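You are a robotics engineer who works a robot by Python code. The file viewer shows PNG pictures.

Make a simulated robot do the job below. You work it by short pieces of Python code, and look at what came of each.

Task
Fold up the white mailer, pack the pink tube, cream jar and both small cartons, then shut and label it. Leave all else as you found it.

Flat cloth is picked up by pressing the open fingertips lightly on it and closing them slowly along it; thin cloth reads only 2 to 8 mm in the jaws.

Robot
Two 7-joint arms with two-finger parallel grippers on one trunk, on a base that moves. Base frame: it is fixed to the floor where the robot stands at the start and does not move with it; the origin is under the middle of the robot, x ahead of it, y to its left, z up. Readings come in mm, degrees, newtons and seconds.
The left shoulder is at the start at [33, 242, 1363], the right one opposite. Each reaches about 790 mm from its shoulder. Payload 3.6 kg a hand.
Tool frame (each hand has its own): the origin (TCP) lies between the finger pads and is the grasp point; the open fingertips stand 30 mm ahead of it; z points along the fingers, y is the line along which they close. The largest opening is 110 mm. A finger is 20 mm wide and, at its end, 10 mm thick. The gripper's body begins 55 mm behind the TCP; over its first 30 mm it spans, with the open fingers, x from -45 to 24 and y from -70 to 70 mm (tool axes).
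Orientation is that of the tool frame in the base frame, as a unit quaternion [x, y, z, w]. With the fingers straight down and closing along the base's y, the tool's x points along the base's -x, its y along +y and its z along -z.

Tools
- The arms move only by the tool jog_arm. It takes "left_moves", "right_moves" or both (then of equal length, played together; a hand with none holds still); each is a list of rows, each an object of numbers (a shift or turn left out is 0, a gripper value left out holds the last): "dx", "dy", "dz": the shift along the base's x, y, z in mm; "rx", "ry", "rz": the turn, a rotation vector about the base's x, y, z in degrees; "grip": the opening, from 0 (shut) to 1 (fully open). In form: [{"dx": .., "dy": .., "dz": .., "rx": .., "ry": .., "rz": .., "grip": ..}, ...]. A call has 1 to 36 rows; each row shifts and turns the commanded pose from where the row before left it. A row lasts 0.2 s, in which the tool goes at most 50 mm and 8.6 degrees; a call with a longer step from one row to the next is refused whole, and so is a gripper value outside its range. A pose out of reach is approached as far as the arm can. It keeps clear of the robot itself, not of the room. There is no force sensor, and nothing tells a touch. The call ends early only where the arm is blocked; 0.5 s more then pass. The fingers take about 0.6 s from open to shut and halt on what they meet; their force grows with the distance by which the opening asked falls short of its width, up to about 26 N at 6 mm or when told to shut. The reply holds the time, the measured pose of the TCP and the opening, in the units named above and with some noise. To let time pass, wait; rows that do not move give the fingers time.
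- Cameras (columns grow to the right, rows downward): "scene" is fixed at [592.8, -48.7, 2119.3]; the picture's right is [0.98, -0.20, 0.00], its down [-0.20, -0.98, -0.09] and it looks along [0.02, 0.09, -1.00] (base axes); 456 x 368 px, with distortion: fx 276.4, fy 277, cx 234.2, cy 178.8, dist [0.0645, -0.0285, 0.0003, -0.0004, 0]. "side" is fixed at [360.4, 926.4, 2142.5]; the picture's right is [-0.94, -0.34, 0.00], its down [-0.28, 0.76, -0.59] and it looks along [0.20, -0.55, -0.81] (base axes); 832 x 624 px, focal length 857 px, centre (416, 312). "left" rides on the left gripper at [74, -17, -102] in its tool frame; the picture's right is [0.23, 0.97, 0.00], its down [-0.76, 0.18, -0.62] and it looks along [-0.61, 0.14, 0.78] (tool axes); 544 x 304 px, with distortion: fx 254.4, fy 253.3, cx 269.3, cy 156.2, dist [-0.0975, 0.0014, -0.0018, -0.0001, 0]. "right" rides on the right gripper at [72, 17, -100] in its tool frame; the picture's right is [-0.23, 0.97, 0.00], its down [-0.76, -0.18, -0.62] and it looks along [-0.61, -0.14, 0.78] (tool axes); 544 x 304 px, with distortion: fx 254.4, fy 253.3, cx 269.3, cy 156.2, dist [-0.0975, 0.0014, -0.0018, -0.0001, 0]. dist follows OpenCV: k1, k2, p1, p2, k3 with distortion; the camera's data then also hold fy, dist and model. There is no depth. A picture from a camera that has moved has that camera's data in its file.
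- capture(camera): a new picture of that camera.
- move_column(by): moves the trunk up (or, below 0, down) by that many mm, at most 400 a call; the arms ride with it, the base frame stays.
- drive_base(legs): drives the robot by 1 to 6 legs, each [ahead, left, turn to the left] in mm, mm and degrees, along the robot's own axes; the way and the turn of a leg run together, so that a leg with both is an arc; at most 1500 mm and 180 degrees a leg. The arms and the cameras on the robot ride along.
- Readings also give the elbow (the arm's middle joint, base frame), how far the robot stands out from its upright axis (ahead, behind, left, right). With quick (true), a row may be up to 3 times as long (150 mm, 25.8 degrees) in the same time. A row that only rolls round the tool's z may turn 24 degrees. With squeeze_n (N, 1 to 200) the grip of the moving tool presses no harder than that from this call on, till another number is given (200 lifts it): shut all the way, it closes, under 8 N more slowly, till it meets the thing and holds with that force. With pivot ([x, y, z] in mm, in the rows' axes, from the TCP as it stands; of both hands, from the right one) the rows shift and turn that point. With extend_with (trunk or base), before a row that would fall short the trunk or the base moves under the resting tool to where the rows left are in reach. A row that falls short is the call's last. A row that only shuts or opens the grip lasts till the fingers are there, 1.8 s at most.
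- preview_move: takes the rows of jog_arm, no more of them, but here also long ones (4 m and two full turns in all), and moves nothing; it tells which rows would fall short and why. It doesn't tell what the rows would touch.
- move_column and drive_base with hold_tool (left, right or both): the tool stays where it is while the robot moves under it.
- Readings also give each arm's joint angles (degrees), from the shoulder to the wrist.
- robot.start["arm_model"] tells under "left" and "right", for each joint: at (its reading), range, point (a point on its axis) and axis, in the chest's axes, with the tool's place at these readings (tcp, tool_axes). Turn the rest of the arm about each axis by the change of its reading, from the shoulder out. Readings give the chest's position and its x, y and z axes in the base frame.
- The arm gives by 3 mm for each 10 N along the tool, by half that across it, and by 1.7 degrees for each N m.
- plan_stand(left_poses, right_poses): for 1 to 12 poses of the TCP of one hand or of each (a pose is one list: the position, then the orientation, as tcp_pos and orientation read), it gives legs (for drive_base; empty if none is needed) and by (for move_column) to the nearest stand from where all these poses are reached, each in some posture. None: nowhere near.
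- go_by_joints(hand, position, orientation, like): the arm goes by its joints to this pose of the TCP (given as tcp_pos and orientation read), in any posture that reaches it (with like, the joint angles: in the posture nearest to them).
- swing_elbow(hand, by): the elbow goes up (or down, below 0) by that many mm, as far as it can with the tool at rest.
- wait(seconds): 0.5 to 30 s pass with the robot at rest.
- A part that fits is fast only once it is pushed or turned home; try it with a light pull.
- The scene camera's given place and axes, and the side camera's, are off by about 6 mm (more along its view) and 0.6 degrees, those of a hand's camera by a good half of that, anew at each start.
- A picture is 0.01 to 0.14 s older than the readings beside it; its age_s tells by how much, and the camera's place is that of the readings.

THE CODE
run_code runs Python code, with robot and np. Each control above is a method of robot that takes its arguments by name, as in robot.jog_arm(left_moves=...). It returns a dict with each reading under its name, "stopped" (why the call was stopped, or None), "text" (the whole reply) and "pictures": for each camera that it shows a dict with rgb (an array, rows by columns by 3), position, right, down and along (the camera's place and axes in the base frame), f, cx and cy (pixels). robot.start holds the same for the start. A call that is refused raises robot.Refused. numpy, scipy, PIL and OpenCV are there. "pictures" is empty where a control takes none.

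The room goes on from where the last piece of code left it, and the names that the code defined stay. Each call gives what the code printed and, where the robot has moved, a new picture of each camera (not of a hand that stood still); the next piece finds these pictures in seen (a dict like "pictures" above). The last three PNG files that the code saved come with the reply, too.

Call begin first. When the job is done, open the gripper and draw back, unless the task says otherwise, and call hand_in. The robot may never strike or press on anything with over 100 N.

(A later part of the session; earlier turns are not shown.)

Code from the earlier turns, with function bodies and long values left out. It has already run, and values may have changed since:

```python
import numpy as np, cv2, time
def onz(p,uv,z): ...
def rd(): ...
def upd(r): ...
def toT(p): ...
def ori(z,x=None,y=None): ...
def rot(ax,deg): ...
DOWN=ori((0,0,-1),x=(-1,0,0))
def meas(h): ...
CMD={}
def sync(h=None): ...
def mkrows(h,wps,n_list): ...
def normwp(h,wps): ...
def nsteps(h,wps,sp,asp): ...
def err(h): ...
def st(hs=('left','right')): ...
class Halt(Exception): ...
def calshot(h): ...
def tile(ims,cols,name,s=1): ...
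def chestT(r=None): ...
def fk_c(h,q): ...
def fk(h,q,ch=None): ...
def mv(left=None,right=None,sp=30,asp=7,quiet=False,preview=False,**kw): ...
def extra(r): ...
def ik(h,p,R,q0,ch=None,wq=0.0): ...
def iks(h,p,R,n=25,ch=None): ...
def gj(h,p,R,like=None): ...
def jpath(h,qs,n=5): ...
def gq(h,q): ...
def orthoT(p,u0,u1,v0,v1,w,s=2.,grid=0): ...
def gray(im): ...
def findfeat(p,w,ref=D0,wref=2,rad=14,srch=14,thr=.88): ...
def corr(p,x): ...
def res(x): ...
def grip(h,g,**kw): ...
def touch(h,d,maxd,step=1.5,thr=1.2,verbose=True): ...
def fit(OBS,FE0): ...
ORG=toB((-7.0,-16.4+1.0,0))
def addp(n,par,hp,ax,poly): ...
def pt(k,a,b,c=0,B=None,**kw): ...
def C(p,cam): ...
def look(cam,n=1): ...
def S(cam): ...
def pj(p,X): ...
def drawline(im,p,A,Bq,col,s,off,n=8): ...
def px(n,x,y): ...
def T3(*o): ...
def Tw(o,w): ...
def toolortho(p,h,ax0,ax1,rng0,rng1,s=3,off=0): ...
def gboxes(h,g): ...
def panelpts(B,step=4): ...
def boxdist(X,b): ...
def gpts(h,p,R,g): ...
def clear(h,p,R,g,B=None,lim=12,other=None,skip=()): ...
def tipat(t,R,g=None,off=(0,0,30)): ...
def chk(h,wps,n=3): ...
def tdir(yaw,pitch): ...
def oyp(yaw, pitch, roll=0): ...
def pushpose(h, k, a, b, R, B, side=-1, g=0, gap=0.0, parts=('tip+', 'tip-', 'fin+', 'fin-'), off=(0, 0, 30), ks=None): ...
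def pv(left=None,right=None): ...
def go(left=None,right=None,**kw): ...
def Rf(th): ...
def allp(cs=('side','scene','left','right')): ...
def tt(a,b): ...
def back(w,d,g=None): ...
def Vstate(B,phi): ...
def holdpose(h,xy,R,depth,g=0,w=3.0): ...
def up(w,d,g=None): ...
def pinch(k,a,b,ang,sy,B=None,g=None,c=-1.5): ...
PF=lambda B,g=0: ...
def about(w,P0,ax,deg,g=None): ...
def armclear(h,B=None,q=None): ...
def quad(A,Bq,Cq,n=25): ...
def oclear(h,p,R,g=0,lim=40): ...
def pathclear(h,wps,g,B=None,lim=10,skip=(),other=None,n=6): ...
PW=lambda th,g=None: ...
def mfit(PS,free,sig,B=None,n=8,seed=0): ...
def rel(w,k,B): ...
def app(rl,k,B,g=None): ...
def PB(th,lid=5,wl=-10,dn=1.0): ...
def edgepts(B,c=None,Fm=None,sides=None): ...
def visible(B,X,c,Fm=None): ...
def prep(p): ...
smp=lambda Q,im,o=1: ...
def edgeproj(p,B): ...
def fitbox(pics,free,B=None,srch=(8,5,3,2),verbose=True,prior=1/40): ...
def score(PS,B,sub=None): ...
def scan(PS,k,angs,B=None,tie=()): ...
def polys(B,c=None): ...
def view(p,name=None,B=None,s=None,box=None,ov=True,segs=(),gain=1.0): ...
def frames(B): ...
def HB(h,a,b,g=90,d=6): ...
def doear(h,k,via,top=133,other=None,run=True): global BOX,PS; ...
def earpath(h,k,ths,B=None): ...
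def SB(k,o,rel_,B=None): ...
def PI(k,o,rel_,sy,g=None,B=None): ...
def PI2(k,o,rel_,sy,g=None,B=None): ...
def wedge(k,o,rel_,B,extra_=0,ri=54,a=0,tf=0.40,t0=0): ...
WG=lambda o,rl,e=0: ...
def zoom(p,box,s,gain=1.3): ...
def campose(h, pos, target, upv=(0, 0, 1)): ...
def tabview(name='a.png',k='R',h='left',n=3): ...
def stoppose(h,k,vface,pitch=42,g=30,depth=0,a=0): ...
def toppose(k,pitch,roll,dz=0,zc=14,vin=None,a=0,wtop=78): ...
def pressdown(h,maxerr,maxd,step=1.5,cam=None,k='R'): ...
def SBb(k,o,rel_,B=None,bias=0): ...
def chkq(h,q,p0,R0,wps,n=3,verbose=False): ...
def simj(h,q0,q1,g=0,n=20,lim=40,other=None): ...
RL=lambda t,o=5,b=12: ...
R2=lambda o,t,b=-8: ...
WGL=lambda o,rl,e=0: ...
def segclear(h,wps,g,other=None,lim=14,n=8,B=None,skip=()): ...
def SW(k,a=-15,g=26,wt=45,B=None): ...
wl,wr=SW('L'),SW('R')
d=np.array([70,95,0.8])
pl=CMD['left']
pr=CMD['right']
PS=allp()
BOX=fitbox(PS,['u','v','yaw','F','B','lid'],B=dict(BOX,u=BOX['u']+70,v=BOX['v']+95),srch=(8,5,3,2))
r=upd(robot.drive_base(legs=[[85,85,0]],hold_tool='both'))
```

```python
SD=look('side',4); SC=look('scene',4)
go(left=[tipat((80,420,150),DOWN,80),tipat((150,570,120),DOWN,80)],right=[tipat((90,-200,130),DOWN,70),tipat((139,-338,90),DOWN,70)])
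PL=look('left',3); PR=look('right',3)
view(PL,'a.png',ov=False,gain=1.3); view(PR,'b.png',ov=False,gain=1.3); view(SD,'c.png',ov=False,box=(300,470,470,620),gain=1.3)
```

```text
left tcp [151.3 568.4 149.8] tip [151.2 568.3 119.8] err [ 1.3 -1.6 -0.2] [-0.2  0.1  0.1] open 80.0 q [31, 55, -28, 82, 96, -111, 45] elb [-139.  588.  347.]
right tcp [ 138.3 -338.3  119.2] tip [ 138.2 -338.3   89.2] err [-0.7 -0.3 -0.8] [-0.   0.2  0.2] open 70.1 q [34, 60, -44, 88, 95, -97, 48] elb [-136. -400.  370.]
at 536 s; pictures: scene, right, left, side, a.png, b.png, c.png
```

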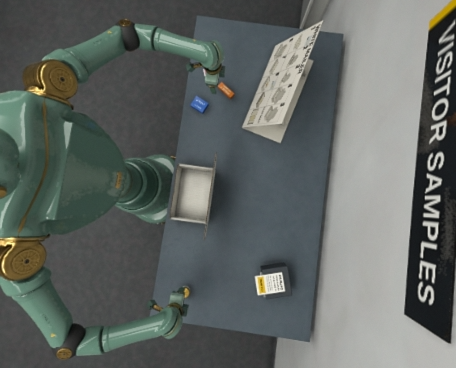

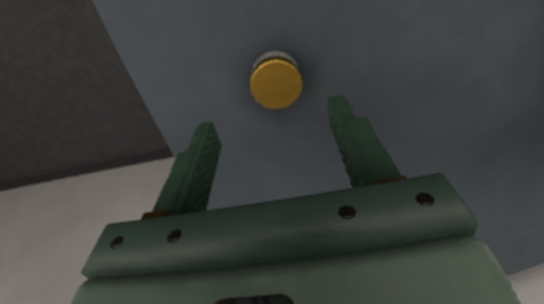

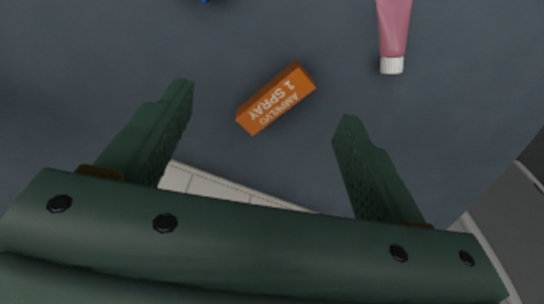

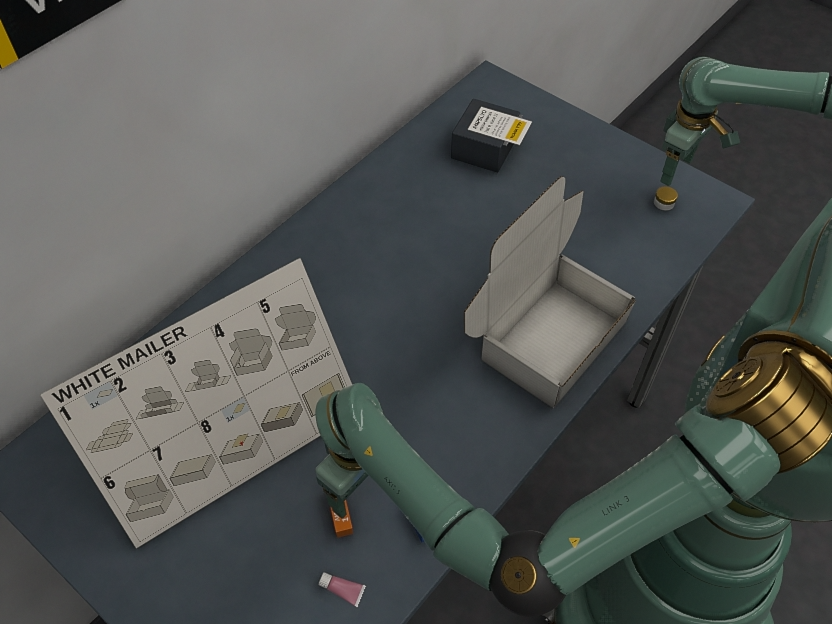

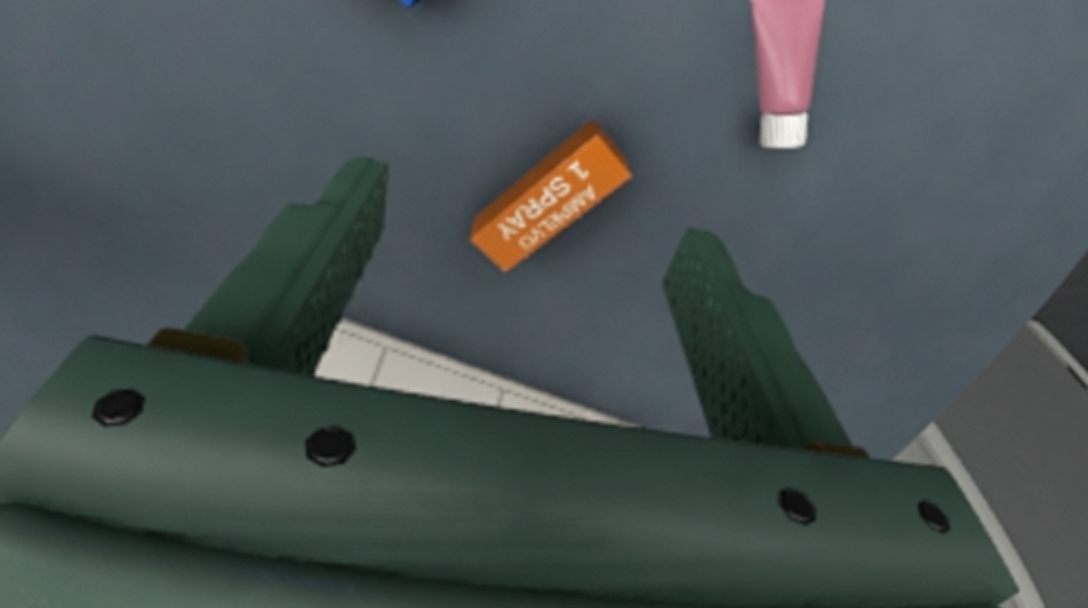

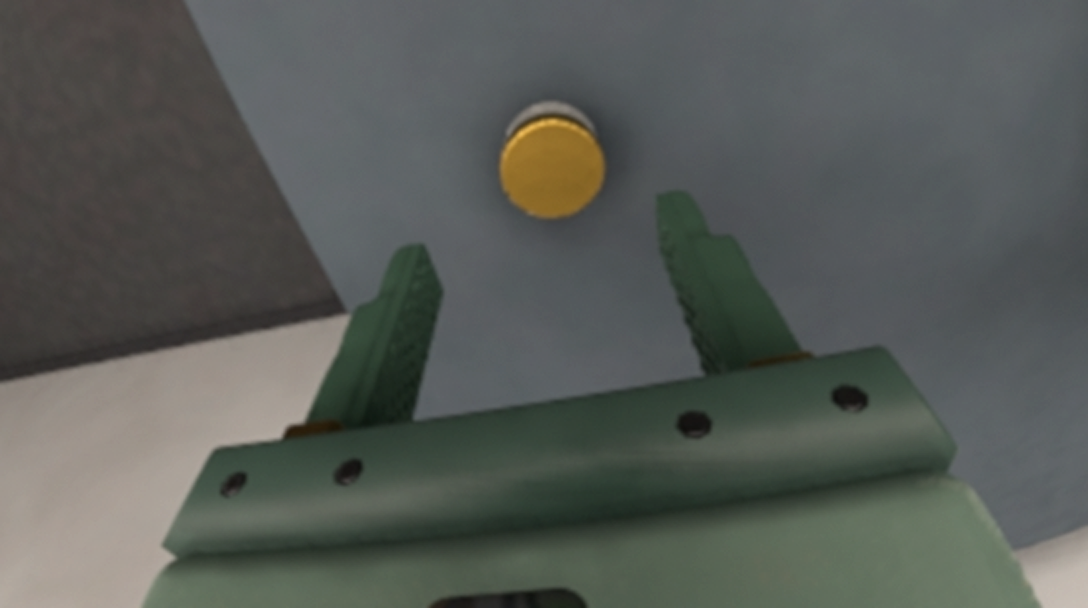

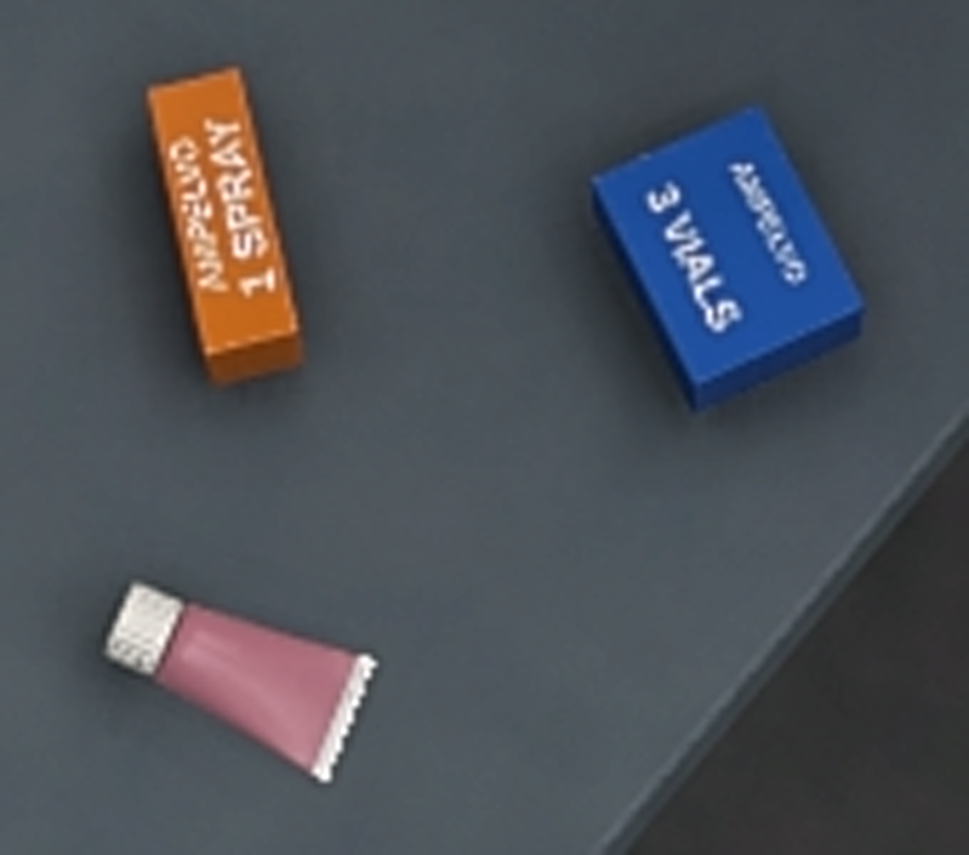

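```python
for a,c in (((505,271),(148,88)),((470,240),(238,68)),((603,133),(297,330)),((633,175),(207,353))):
    print('orange',T3(('a',*a),('c',*c)))
print('orange foot',Tw(('c',219,386),0),Tw(('c',302,365),0))
for h in (25,28,31):
    print(h,[Tw(('c',*c),h).round(1).tolist() for c in ((592,180),(757,105),(864,305),(695,385))])
print('blue foot',Tw(('c',697,410),0),Tw(('c',860,338),0))
print('cap end',T3(('a',783,148),('c',119,618)),'cap/body',T3(('a',784,113),('c',172,637)))
print('cap sides',Tw(('a',760,130),11),Tw(('a',808,130),11))
print('crimp',Tw(('c',375,660),6),Tw(('c',325,782),6))
view(SD,'d.png',ov=False,box=(640,175,695,220),gain=1.3)
for h in (30,35,40): print(h,Tw(('b',553,168),h),np.linalg.norm(Tw(('b',500,168),h)-Tw(('b',606,168),h)))
print(Tw(('b',550,101),0))
```

```text
orange (array([233.8, 570.3,  17.1]), [0.1, 0.1])
orange (array([218.6, 549.2,  17.1]), [0.4, 0.4])
orange (array([149.2, 597.7,  23.6]), [1.5, 1.5])
orange (array([165.2, 617.7,  20.9]), [0.8, 0.8])
orange foot [163.9 617.4   0. ] [150.4 598.3   0. ]
25 [[117.0, 513.2, 25.0], [96.1, 466.4, 25.0], [36.3, 493.0, 25.0], [57.2, 540.2, 25.0]]
28 [[116.1, 514.2, 28.0], [95.2, 467.5, 28.0], [35.6, 494.0, 28.0], [56.4, 541.1, 28.0]]
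31 [[115.2, 515.1, 31.0], [94.4, 468.5, 31.0], [34.9, 495.0, 31.0], [55.7, 542.0, 31.0]]
blue foot [ 58.3 537.8   0. ] [ 36.9 492.8   0. ]
cap end (array([136. , 684.5,  14.1]), [0.0, 0.0]) cap/body (array([121.9, 678.6,  11.1]), [0.6, 0.6])
cap sides [131.7 671.2  11. ] [125.5 693.8  11. ]
crimp [ 78.5 647.4   6. ] [ 67.  679.7   6. ]
30 [ 137.6 -335.9   30. ] 42.97982416873604
35 [ 135.6 -335.6   35. ] 41.891517186446684
40 [ 133.6 -335.3   40. ] 40.803210204157196
[ 119.2 -332.6    0. ]
at 536 s; pictures: d.png
```

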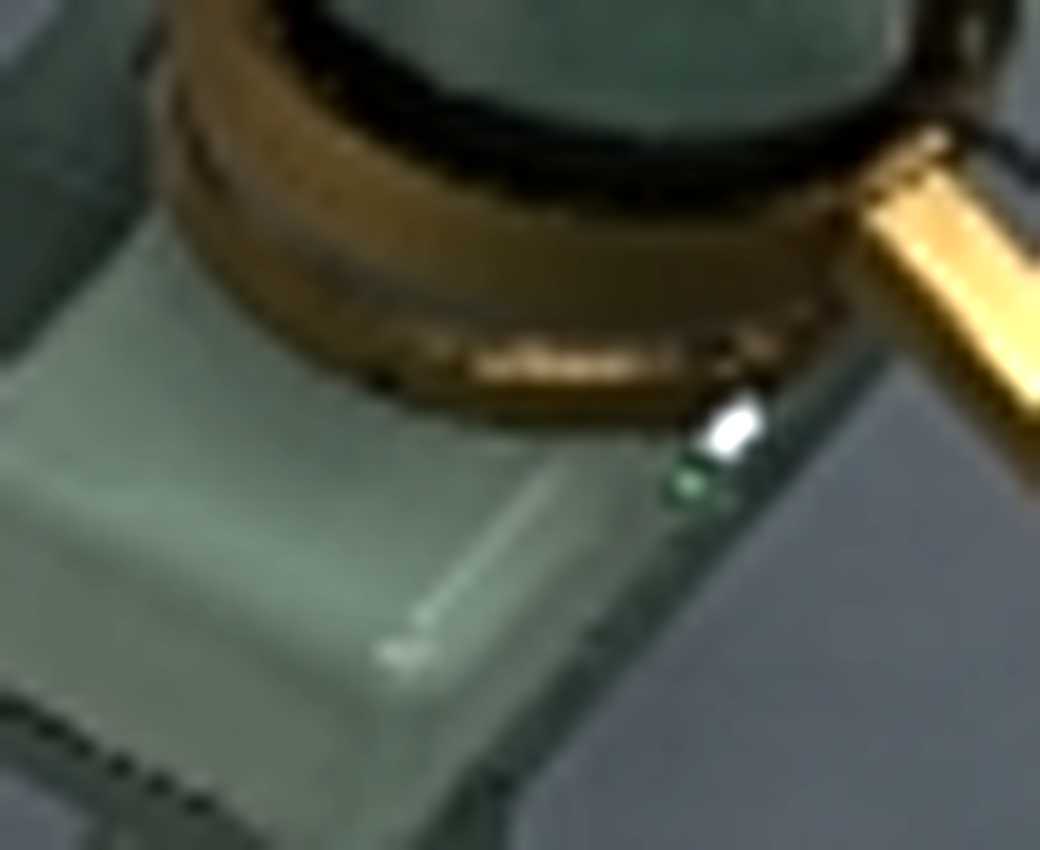

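```python
IT={'tube':dict(c=np.array([113.,677.]),yaw=18.4,w=27),'jar':dict(c=np.array([139.,-336.]),yaw=0,w=44),'orange':dict(c=np.array([191.,584.]),yaw=-35,w=25),'blue':dict(c=np.array([78.,501.5]),yaw=-24,w=52)}
def G(n,wt,g=None): I=IT[n]; return tipat((*I['c'],wt),rot('w',I['yaw'])*DOWN,g)
print(oclear('left',*G('tube',3)[:2],50,lim=80))
go(left=[G('tube',90,50),G('tube',35,50)],right=[G('jar',70,66),G('jar',40,66)])
def aim(h,n,name,wts=(3,12,25)):
    p=look(h,2); I=IT[n]; R=rot('w',I['yaw']); segs=[]
    for w in wts:
        c=np.r_[I['c'],w]; segs+=[(c+R.apply([-45,0,0]),c+R.apply([45,0,0])),(c+R.apply([0,-I['w']/2,0]),c+R.apply([0,I['w']/2,0]))]
    view(p,name,ov=False,segs=segs,gain=1.3)
aim('left','tube','a.png',(12,)); aim('right','jar','b.png',(28,))
```

```text
[]
left tcp [112.3 677.   65.3] tip [112.3 677.   35.3] err [-0.7  0.   0.3] [ 0.  -0.1 -0.1] open 49.6 q [26, 54, -24, 58, 86, -92, 32] elb [-151.  583.  335.]
right tcp [ 139.3 -336.1   69. ] tip [ 139.2 -336.1   39. ] err [ 0.3 -0.1 -1. ] [-0.   0.2  0.2] open 66.0 q [31, 56, -44, 81, 88, -91, 42] elb [-133. -386.  344.]
at 538 s; pictures: scene, right, left, side, a.png, b.png
```

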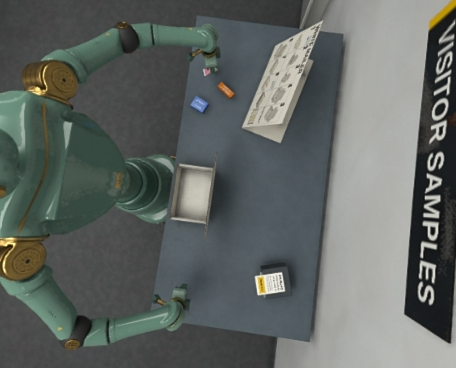

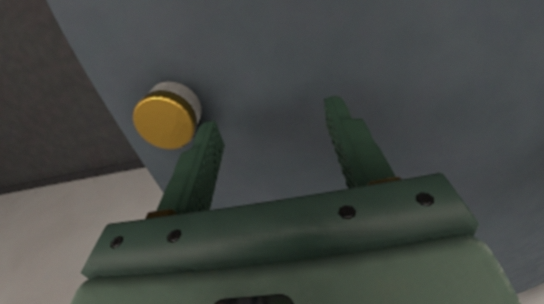

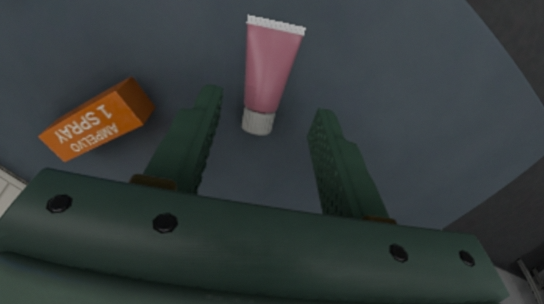

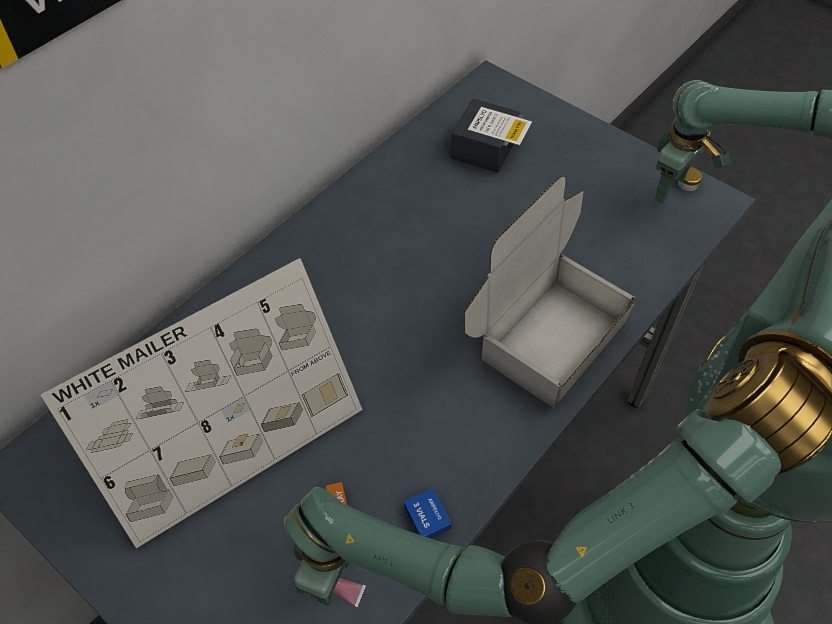

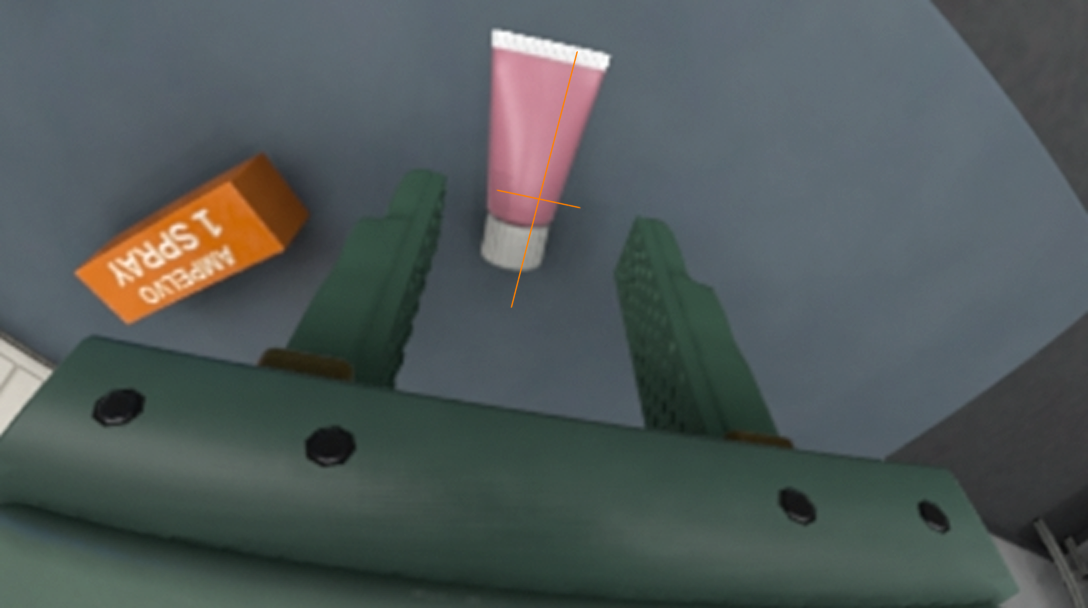

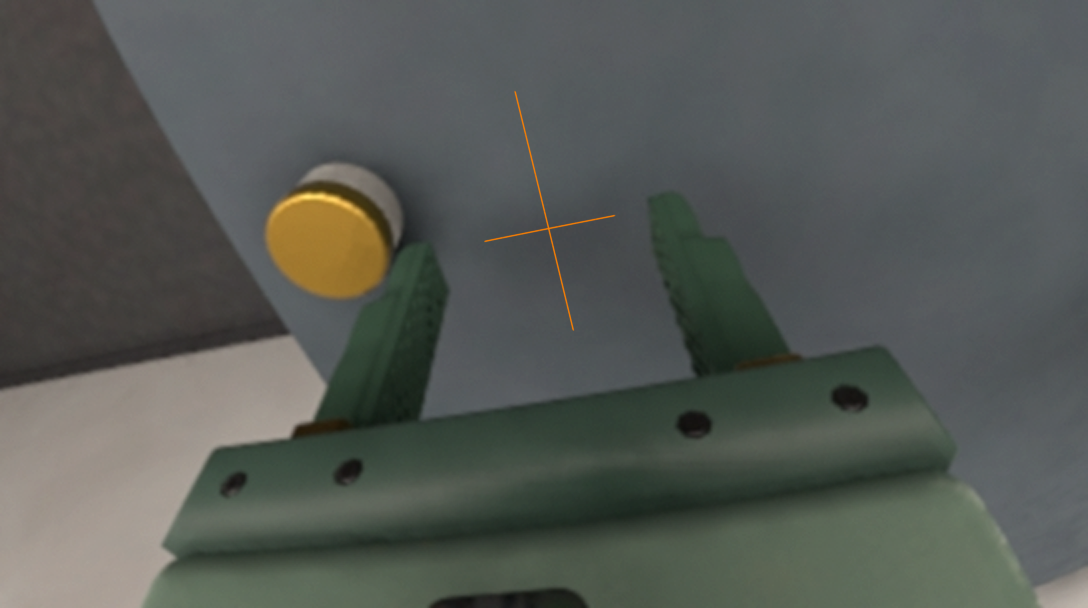

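```python
p1=look('right',2); r=upd(robot.wait(seconds=1.0)); p2=look('right',2)
print(np.abs(p1['rgb'].astype(float)-p2['rgb'].astype(float)).mean())
view(p2,'b.png',ov=False,gain=1.3)
for h in (25,30,35): print(h,Tw(('b',329,244),h),np.linalg.norm(Tw(('b',266,236),h)-Tw(('b',392,252),h)))
print('table edge',Tw(('b',95,0),0),Tw(('b',288,333),0))
s=look('side',3); view(s,'d.png',ov=False,box=(650,150,720,215),gain=1.3)
print('tube',Tw(('a',513,262),11),Tw(('a',520,218),11),Tw(('a',550,48),6),Tw(('a',492,35),6),Tw(('a',610,60),6)); st()
```

```text
3.8712308114035086
25 [ 129.3 -412.4   25. ] 44.610467532605426
30 [ 127.  -409.4   30. ] 43.14949350494073
35 [ 124.7 -406.4   35. ] 41.68851947727623
table edge [  33.3 -466.6    0. ] [ 180.3 -469.4    0. ]
tube [138.7 682.3  11. ] [122.6 675.7  11. ] [ 74.3 657.    6. ] [ 79.7 641.6   6. ] [ 68.1 673.1   6. ]
left tcp [112.6 676.6  65.5] tip [112.7 676.7  35.5] err [-0.4 -0.4  0.5] [ 0.2 -0.2 -0.1] open 49.6 q [26, 54, -24, 58, 86, -92, 32] elb [-151.  583.  335.]
right tcp [ 139.3 -336.1   69. ] tip [ 139.2 -336.2   39. ] err [ 0.3 -0.1 -1. ] [-0.   0.1  0.2] open 66.0 q [31, 56, -44, 81, 88, -91, 43] elb [-135. -390.  347.]
at 539 s; pictures: scene, side, b.png, d.png
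```

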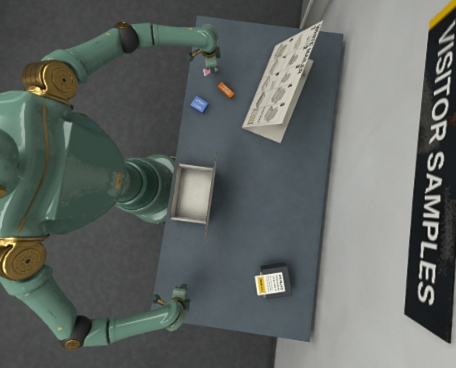

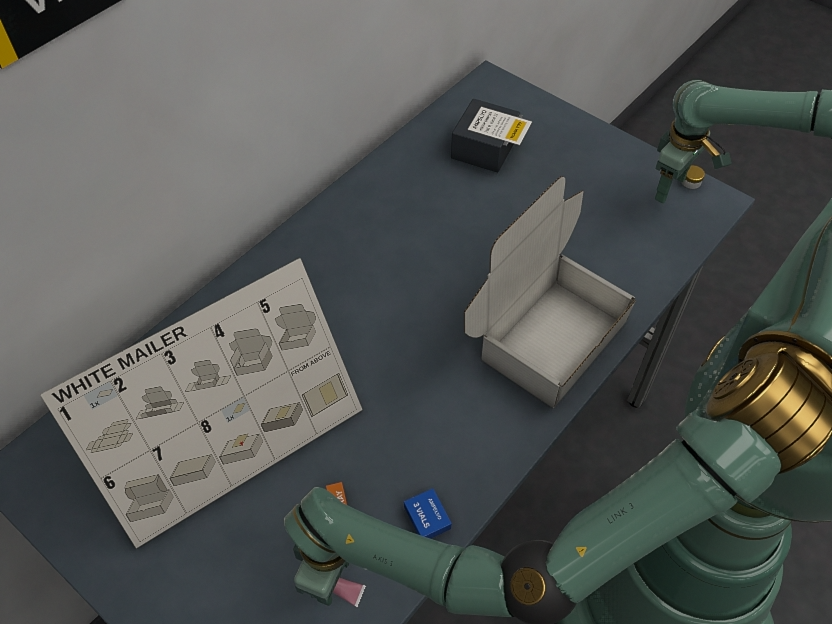

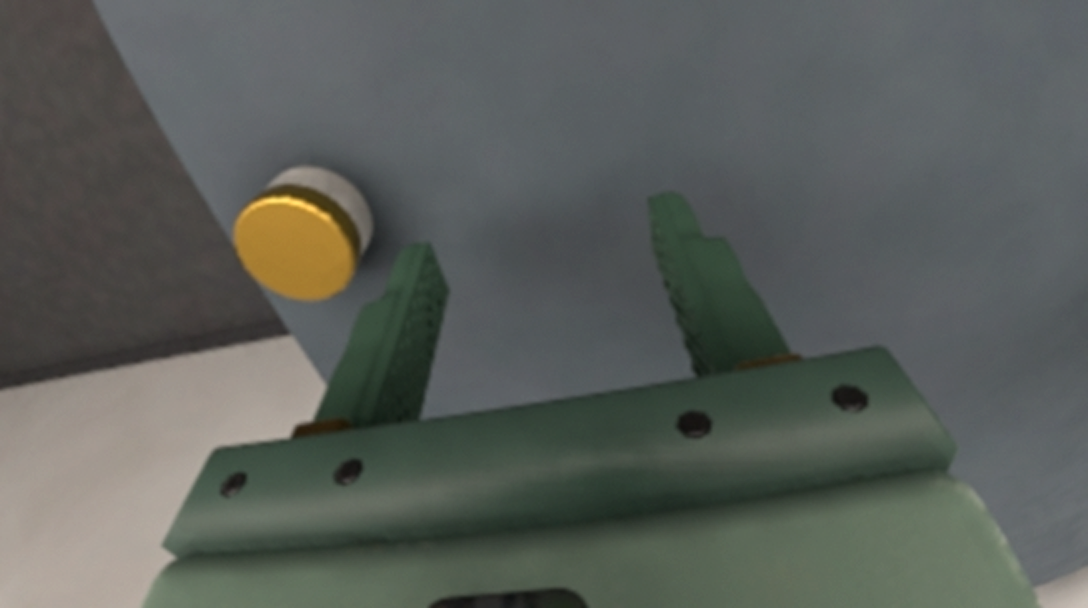

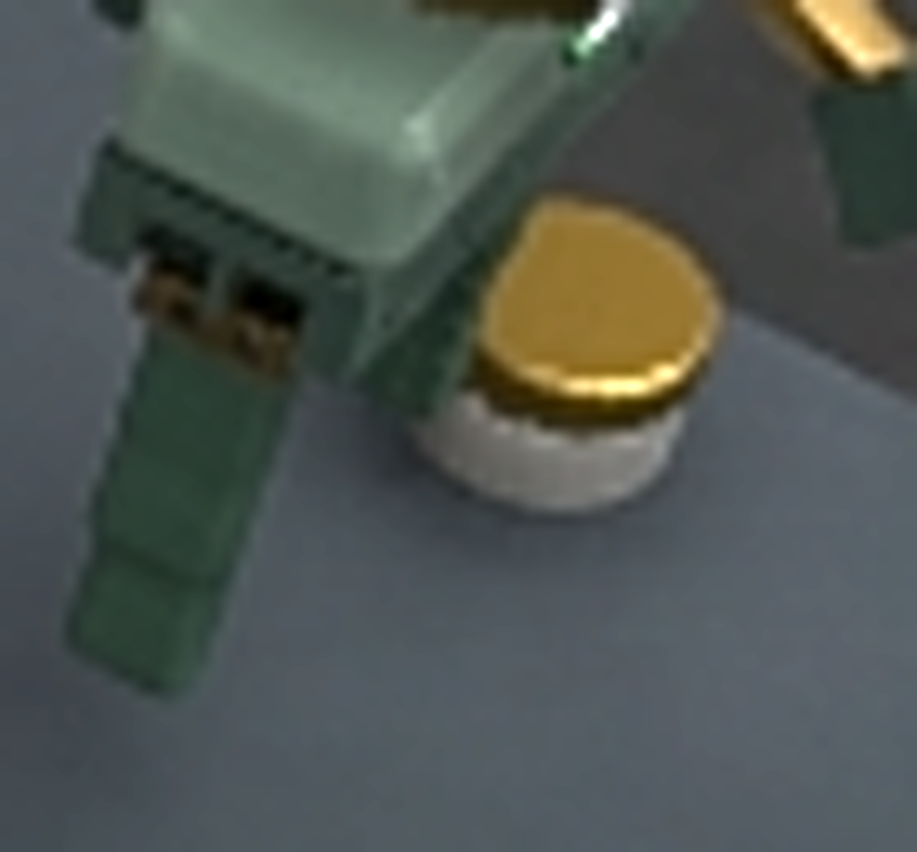

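```python
def gold(p,h=28):
    im=p['rgb'].astype(int); m=((im[...,0]>110)&(im[...,0]-im[...,2]>75)&(im[...,1]>75)).astype(np.uint8); m[170:]=0
    n,lab,stt,cen=cv2.connectedComponentsWithStats(m); k=1+np.argmax(stt[1:,4])
    ys,xs=np.where(lab==k); cnt=cv2.findContours((lab==k).astype(np.uint8),0,1)[0][0][:,0]
    P=np.array([toT(onz(p,(float(x),float(y)),ORG[2]+h))[:2] for x,y in cnt]); A=np.c_[2*P,np.ones(len(P))]; s=np.linalg.lstsq(A,(P**2).sum(1),rcond=None)[0]
    return s[:2].round(1),round(float(2*np.sqrt(s[2]+s[:2]@s[:2])),1),cen[k].round(2)
print(gold(PR),gold(p1),gold(p2),gold(look('right')), rd()['clock'])
```

```text
(array([ 131.9, -339.2]), 29.4, array([270.1,  75. ])) (array([ 128.4, -412.2]), 39.3, array([162.3, 121. ])) (array([ 126.7, -424.2]), 39.8, array([146.2, 122.7])) (array([ 126.7, -424.1]), 39.5, array([146.3, 122.7])) 539.0
at 539 s; pictures: none, as the robot has not moved
```

```python
go(right=[tipat((135,-345,62),DOWN,84)],quiet=True); a=look('right'); print(gold(a),rd()['clock'])
c=gold(a)[0]
go(right=[tipat((c[0],c[1],62),DOWN,84)],quiet=True); b=look('right'); print(gold(b),rd()['clock'])
view(b,'b.png',ov=False,gain=1.3)
```

```text
(array([ 125. , -424.2]), 39.2, array([168.6, 109.1])) 539.7
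(array([ 122.6, -426.4]), 32.1, array([268.6,  92.8])) 540.7
at 541 s; pictures: scene, right, side, b.png
```

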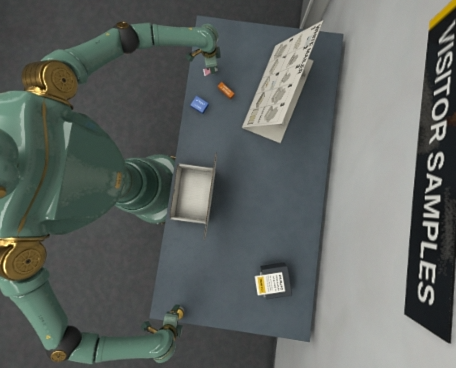

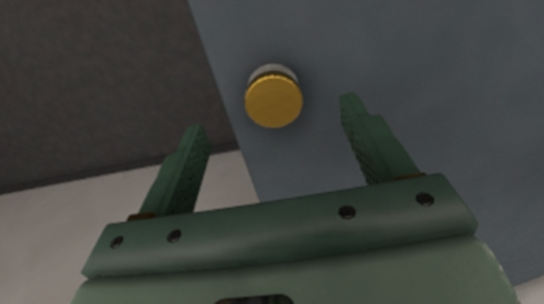

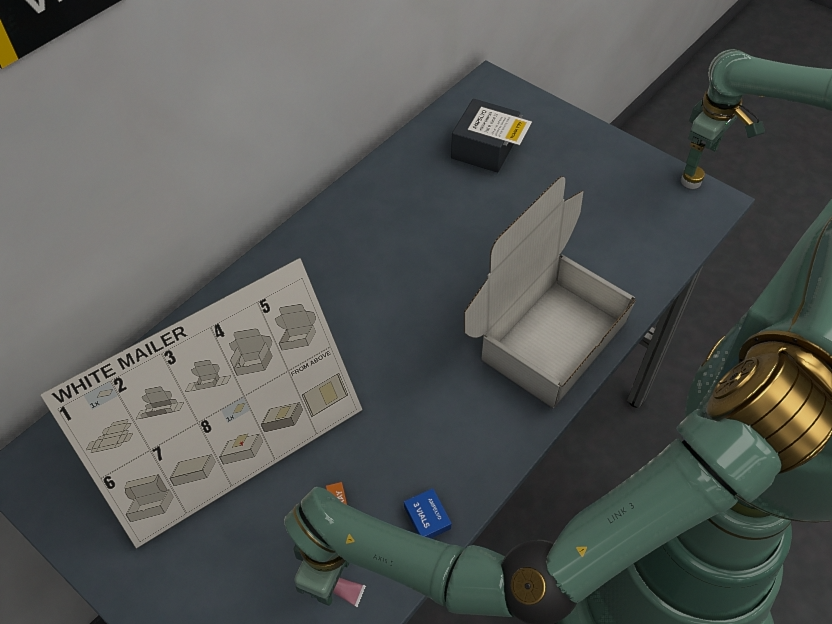

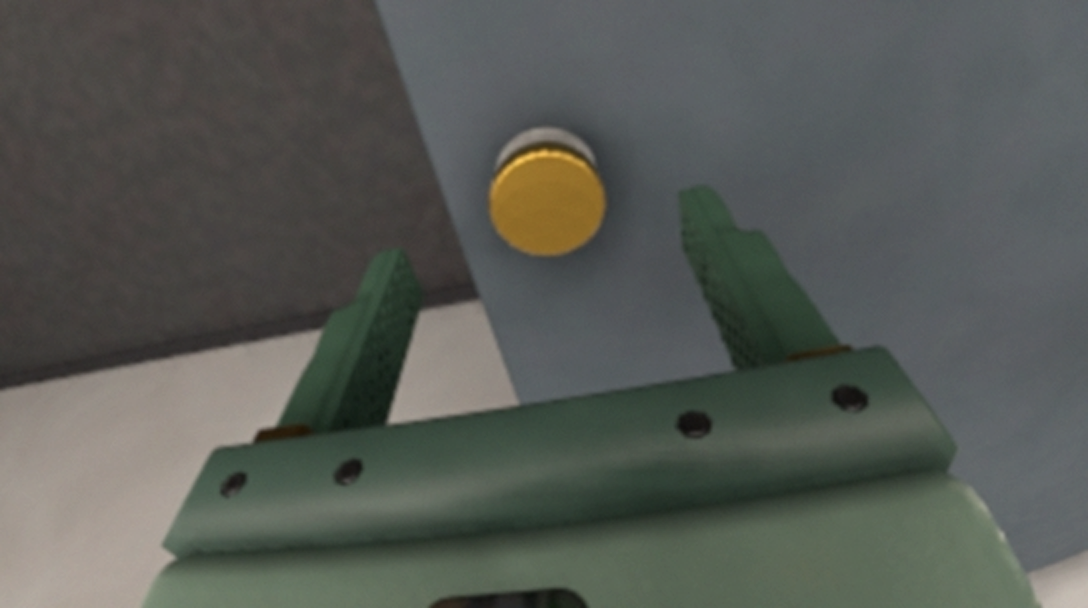

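```python
c=Tw(('b',547,202),28); print(c, Tw(('b',546,127),0))
IT['jar']['c']=c[:2]; IT['tube'].update(c=np.array([111.,671.3]),yaw=21.3)
go(right=[G('jar',30,84)],left=[G('tube',25,50)],quiet=True,sp=15)
print(gold(look('right')))
go(right=[G('jar',4,84)],left=[G('tube',3.5,50)],sp=8)
aim('left','tube','a.png',(11,)); aim('right','jar','b.png',(28,))
```

```text
[ 125.1 -424.4   28. ] [ 106.7 -420.3    0. ]
(array([ 125.5, -423.3]), 36.5, array([268.3, 100. ]))
left tcp [110.  670.1  33.3] tip [110.1 670.2   3.3] err [-1.  -1.2 -0.2] [ 0.1 -0.2 -0. ] open 49.6 q [26, 50, -24, 53, 82, -87, 31] elb [-145.  574.  323.]
right tcp [ 125.3 -424.6   33.7] tip [ 125.2 -424.6    3.7] err [ 0.2 -0.2 -0.3] [-0.   0.2  0.2] open 84.1 q [29, 55, -41, 62, 89, -82, 21] elb [-136. -387.  342.]
at 543 s; pictures: scene, right, left, side, a.png, b.png
```

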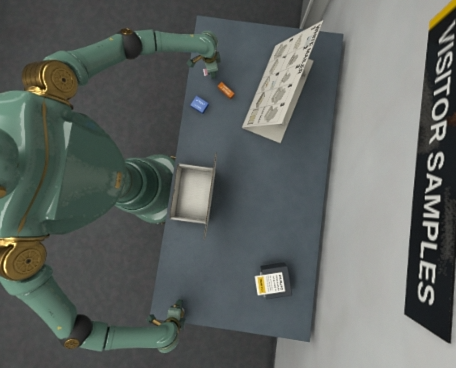

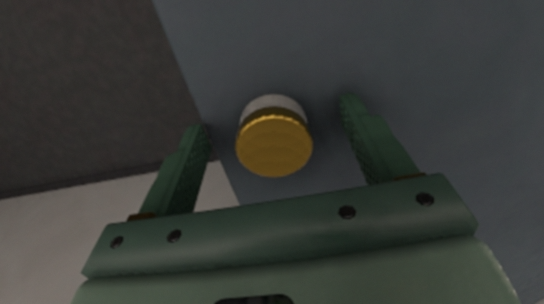

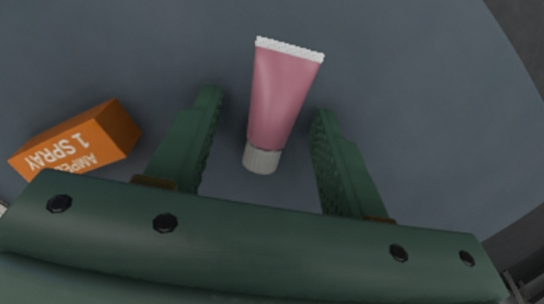

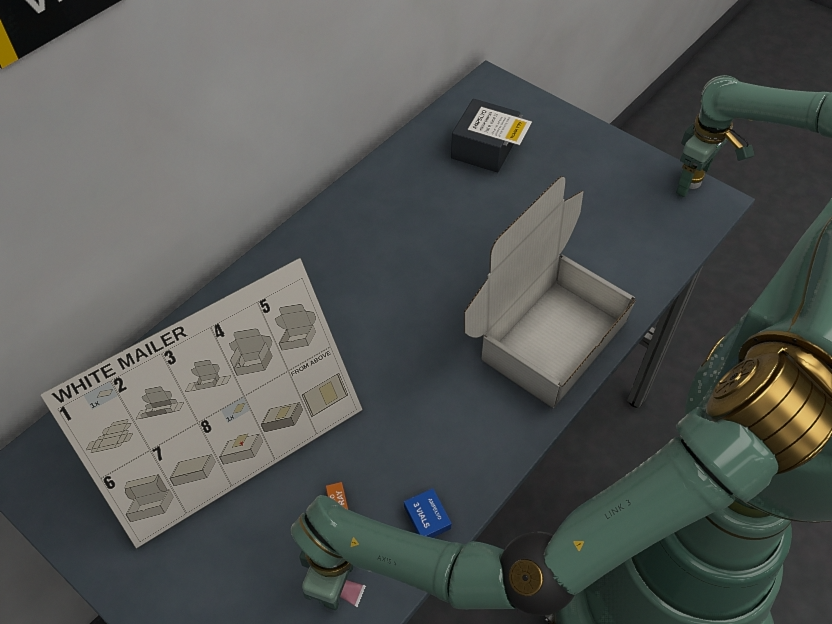

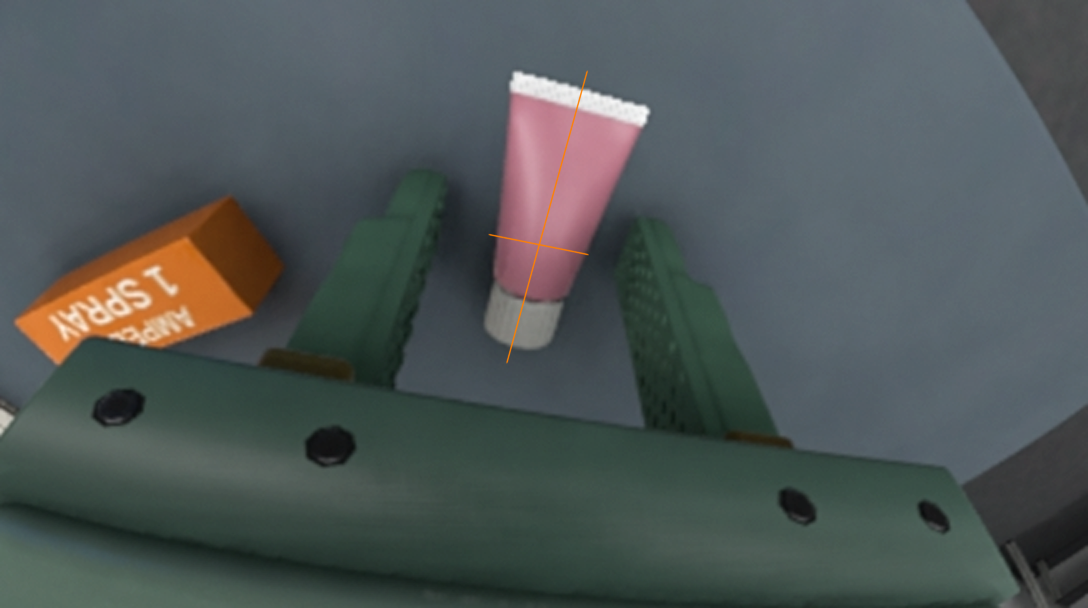

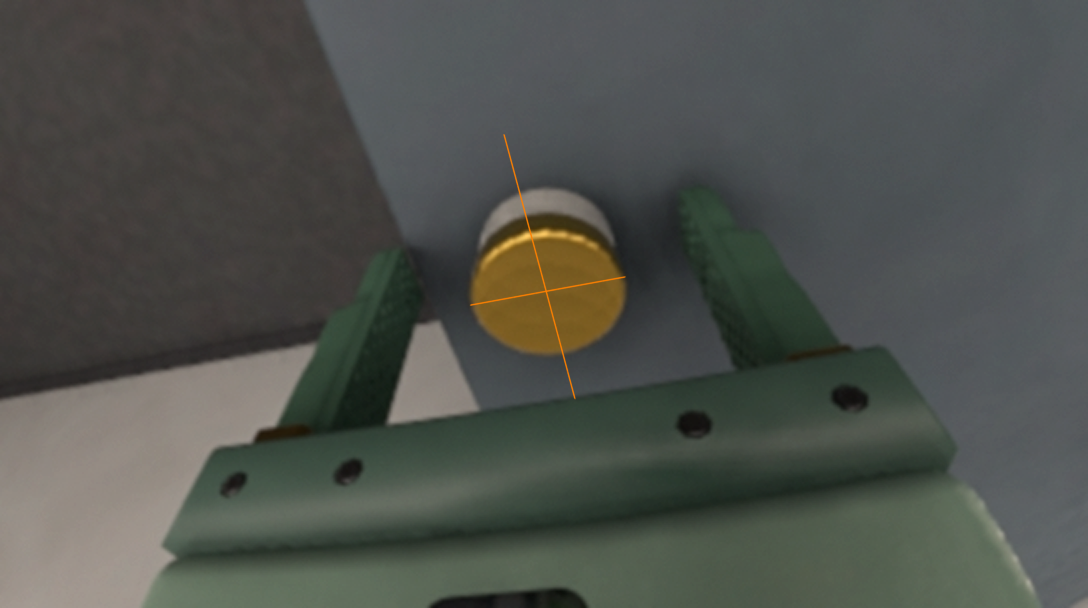

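```python
print('jar',grip('right',0,squeeze_n=14)); print('tube',grip('left',0,squeeze_n=9))
WT={'jar':meas('right')[0][2]-30,'tube':meas('left')[0][2]-30}; print(WT)
go(right=[G('jar',60)],left=[G('tube',70)],sp=15)
view(look('left'),'a.png',ov=False,gain=1.3); view(look('right'),'b.png',ov=False,gain=1.3)
```

```text
jar 41.9
tube 26.3
{'jar': np.float64(3.2000000000000384), 'tube': np.float64(3.39999999999997)}
left tcp [111.7 671.2  99.4] tip [111.8 671.2  69.4] err [ 0.7 -0.1 -0.6] [ 0.1 -0.1 -0. ] open 26.3 q [24, 58, -23, 66, 91, -97, 42] elb [-165.  599.  349.]
right tcp [ 124.6 -424.    88.3] tip [ 124.6 -423.9   58.3] err [-0.5  0.4 -1.7] [ 0.1 -0.1  0.2] open 41.9 q [29, 62, -40, 73, 94, -88, 28] elb [-152. -408.  369.]
at 549 s; pictures: scene, right, left, side, a.png, b.png
```

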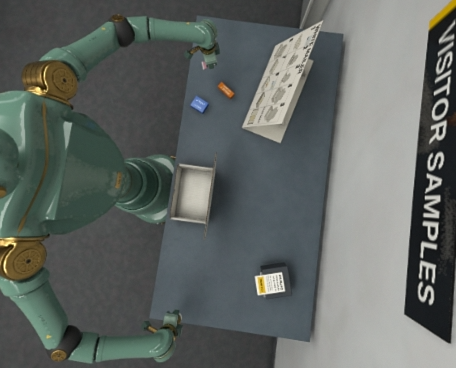

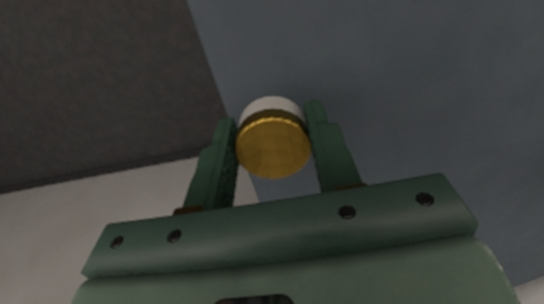

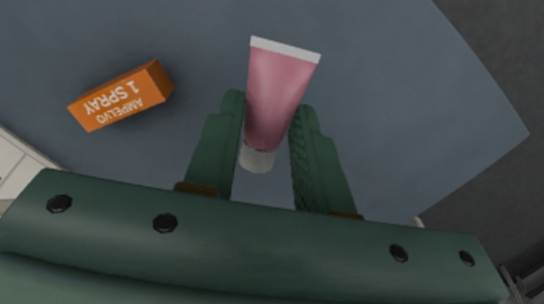

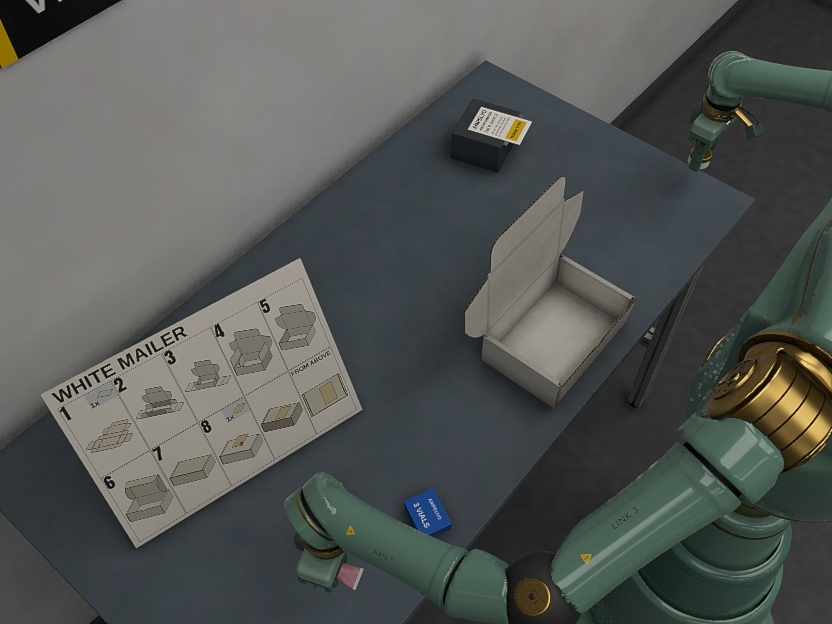

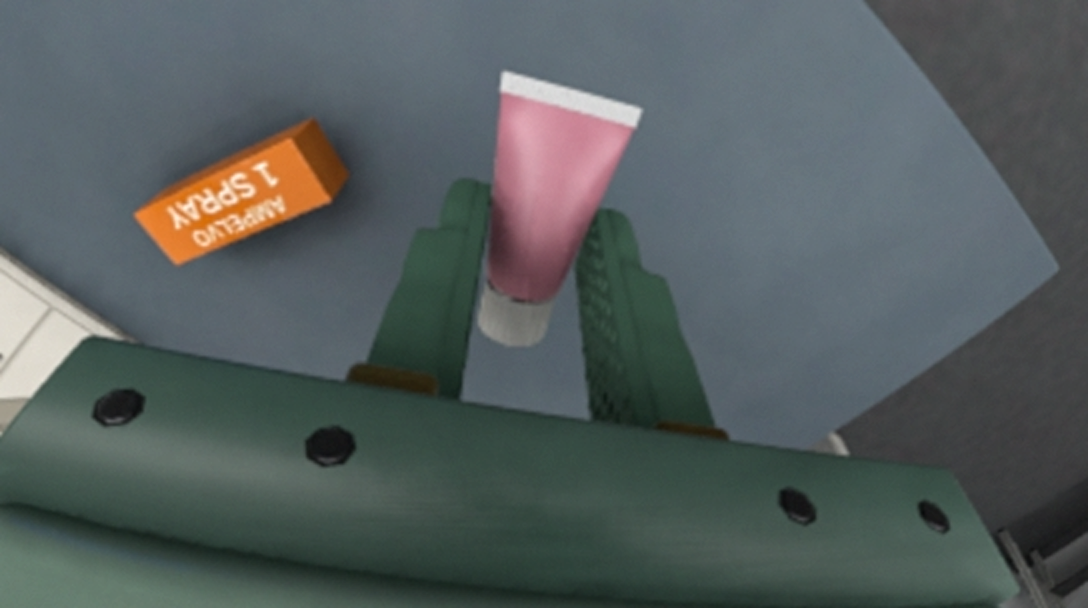

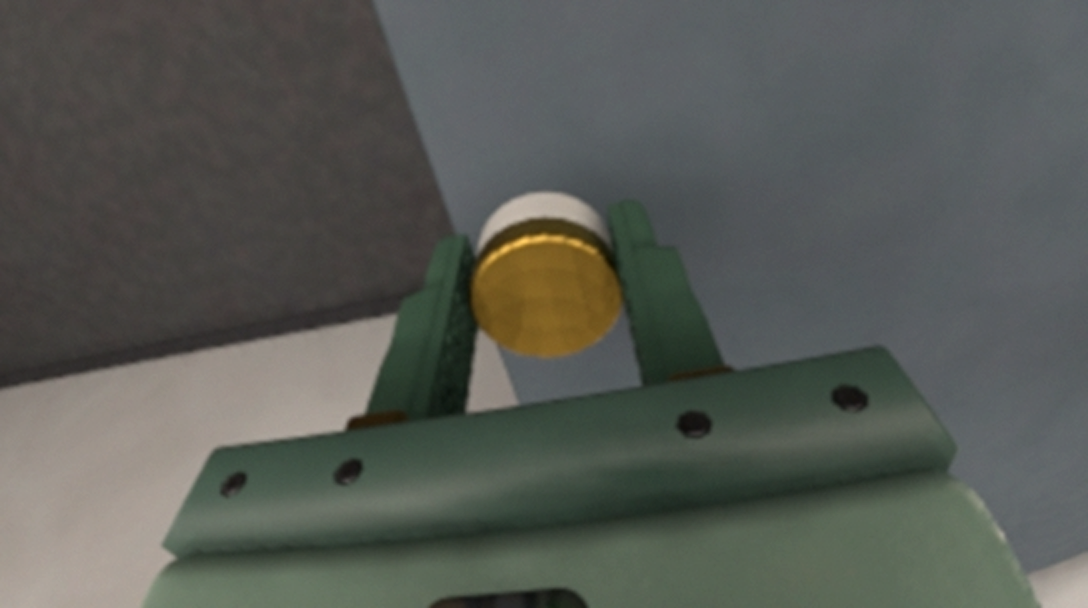

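```python
PS=allp(('side','scene')); BOX=fitbox(PS,['u','v','yaw'],srch=(8,5,3))
def PLC(a,b,wt,yaw=0,g=None): P=pt('base',a,b); P[2]=wt; return tipat(P,rot('w',BOX['yaw']+yaw)*DOWN,g)
WLp=[tipat((90,480,115),DOWN),tipat((80,300,115),rot('w',-70)*DOWN),PLC(-36,-62,115,-90),PLC(-36,-62,20,-90)]
WRp=[tipat((125,-380,80),DOWN),tipat((120,-330,100),DOWN),tipat((115,-280,110),DOWN),tipat((110,-260,110),DOWN)]
print(pathclear('left',WLp+[PLC(-36,-62,7,-90)],38,lim=15,other=(WRp[-1][0],DOWN,42))); chk('left',WLp)
go(left=WLp,right=WRp,sp=22)
PS=allp(); view(PS[2],'a.png',gain=1.2)
```

```text
fit {'u': 115.1, 'v': 90.1, 'yaw': 0.4} med 0.24
[(5.5, 'tip+', 'base'), (5.5, 'tip-', 'base'), (7.0, 'tip+', 'TABLE'), (7.0, 'tip-', 'TABLE'), (10.4, 'fin-', 'F'), (12.5, 'tip-', 'F'), (12.9, 'blk-', 'F')]
[ 90. 480. 145.] e 0.0 [21, 59, -31, 107, 95, -111, 66] marg 37 elb [-173.  601.  345.]
[ 80. 300. 145.] e 0.0 [33, 38, -48, 115, 95, -130, 31] marg 29 elb [-105.  517.  287.]
[ 80.  28. 145.] e 0.0 [44, -5, -65, 84, 86, -133, 29] marg 18 elb [-36. 288. 281.]
[80. 28. 50.] e 0.0 [38, -7, -68, 70, 67, -111, 10] marg 16 elb [-61. 280. 261.]
left tcp [79.  25.5 49.7] tip [78.9 25.4 19.7] err [-0.6 -2.3 -0.3] [-0.2  0.1  0.2] open 26.3 q [40, -7, -70, 69, 68, -109, 11] elb [-54. 279. 267.]
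right tcp [ 110.  -261.9  140.6] tip [ 110.  -261.9  110.6] err [ 0.  -1.9  0.6] [0.  0.  0.2] open 41.9 q [34, 61, -48, 105, 95, -102, 67] elb [-140. -402.  368.]
at 558 s; pictures: scene, right, left, side, a.png
```

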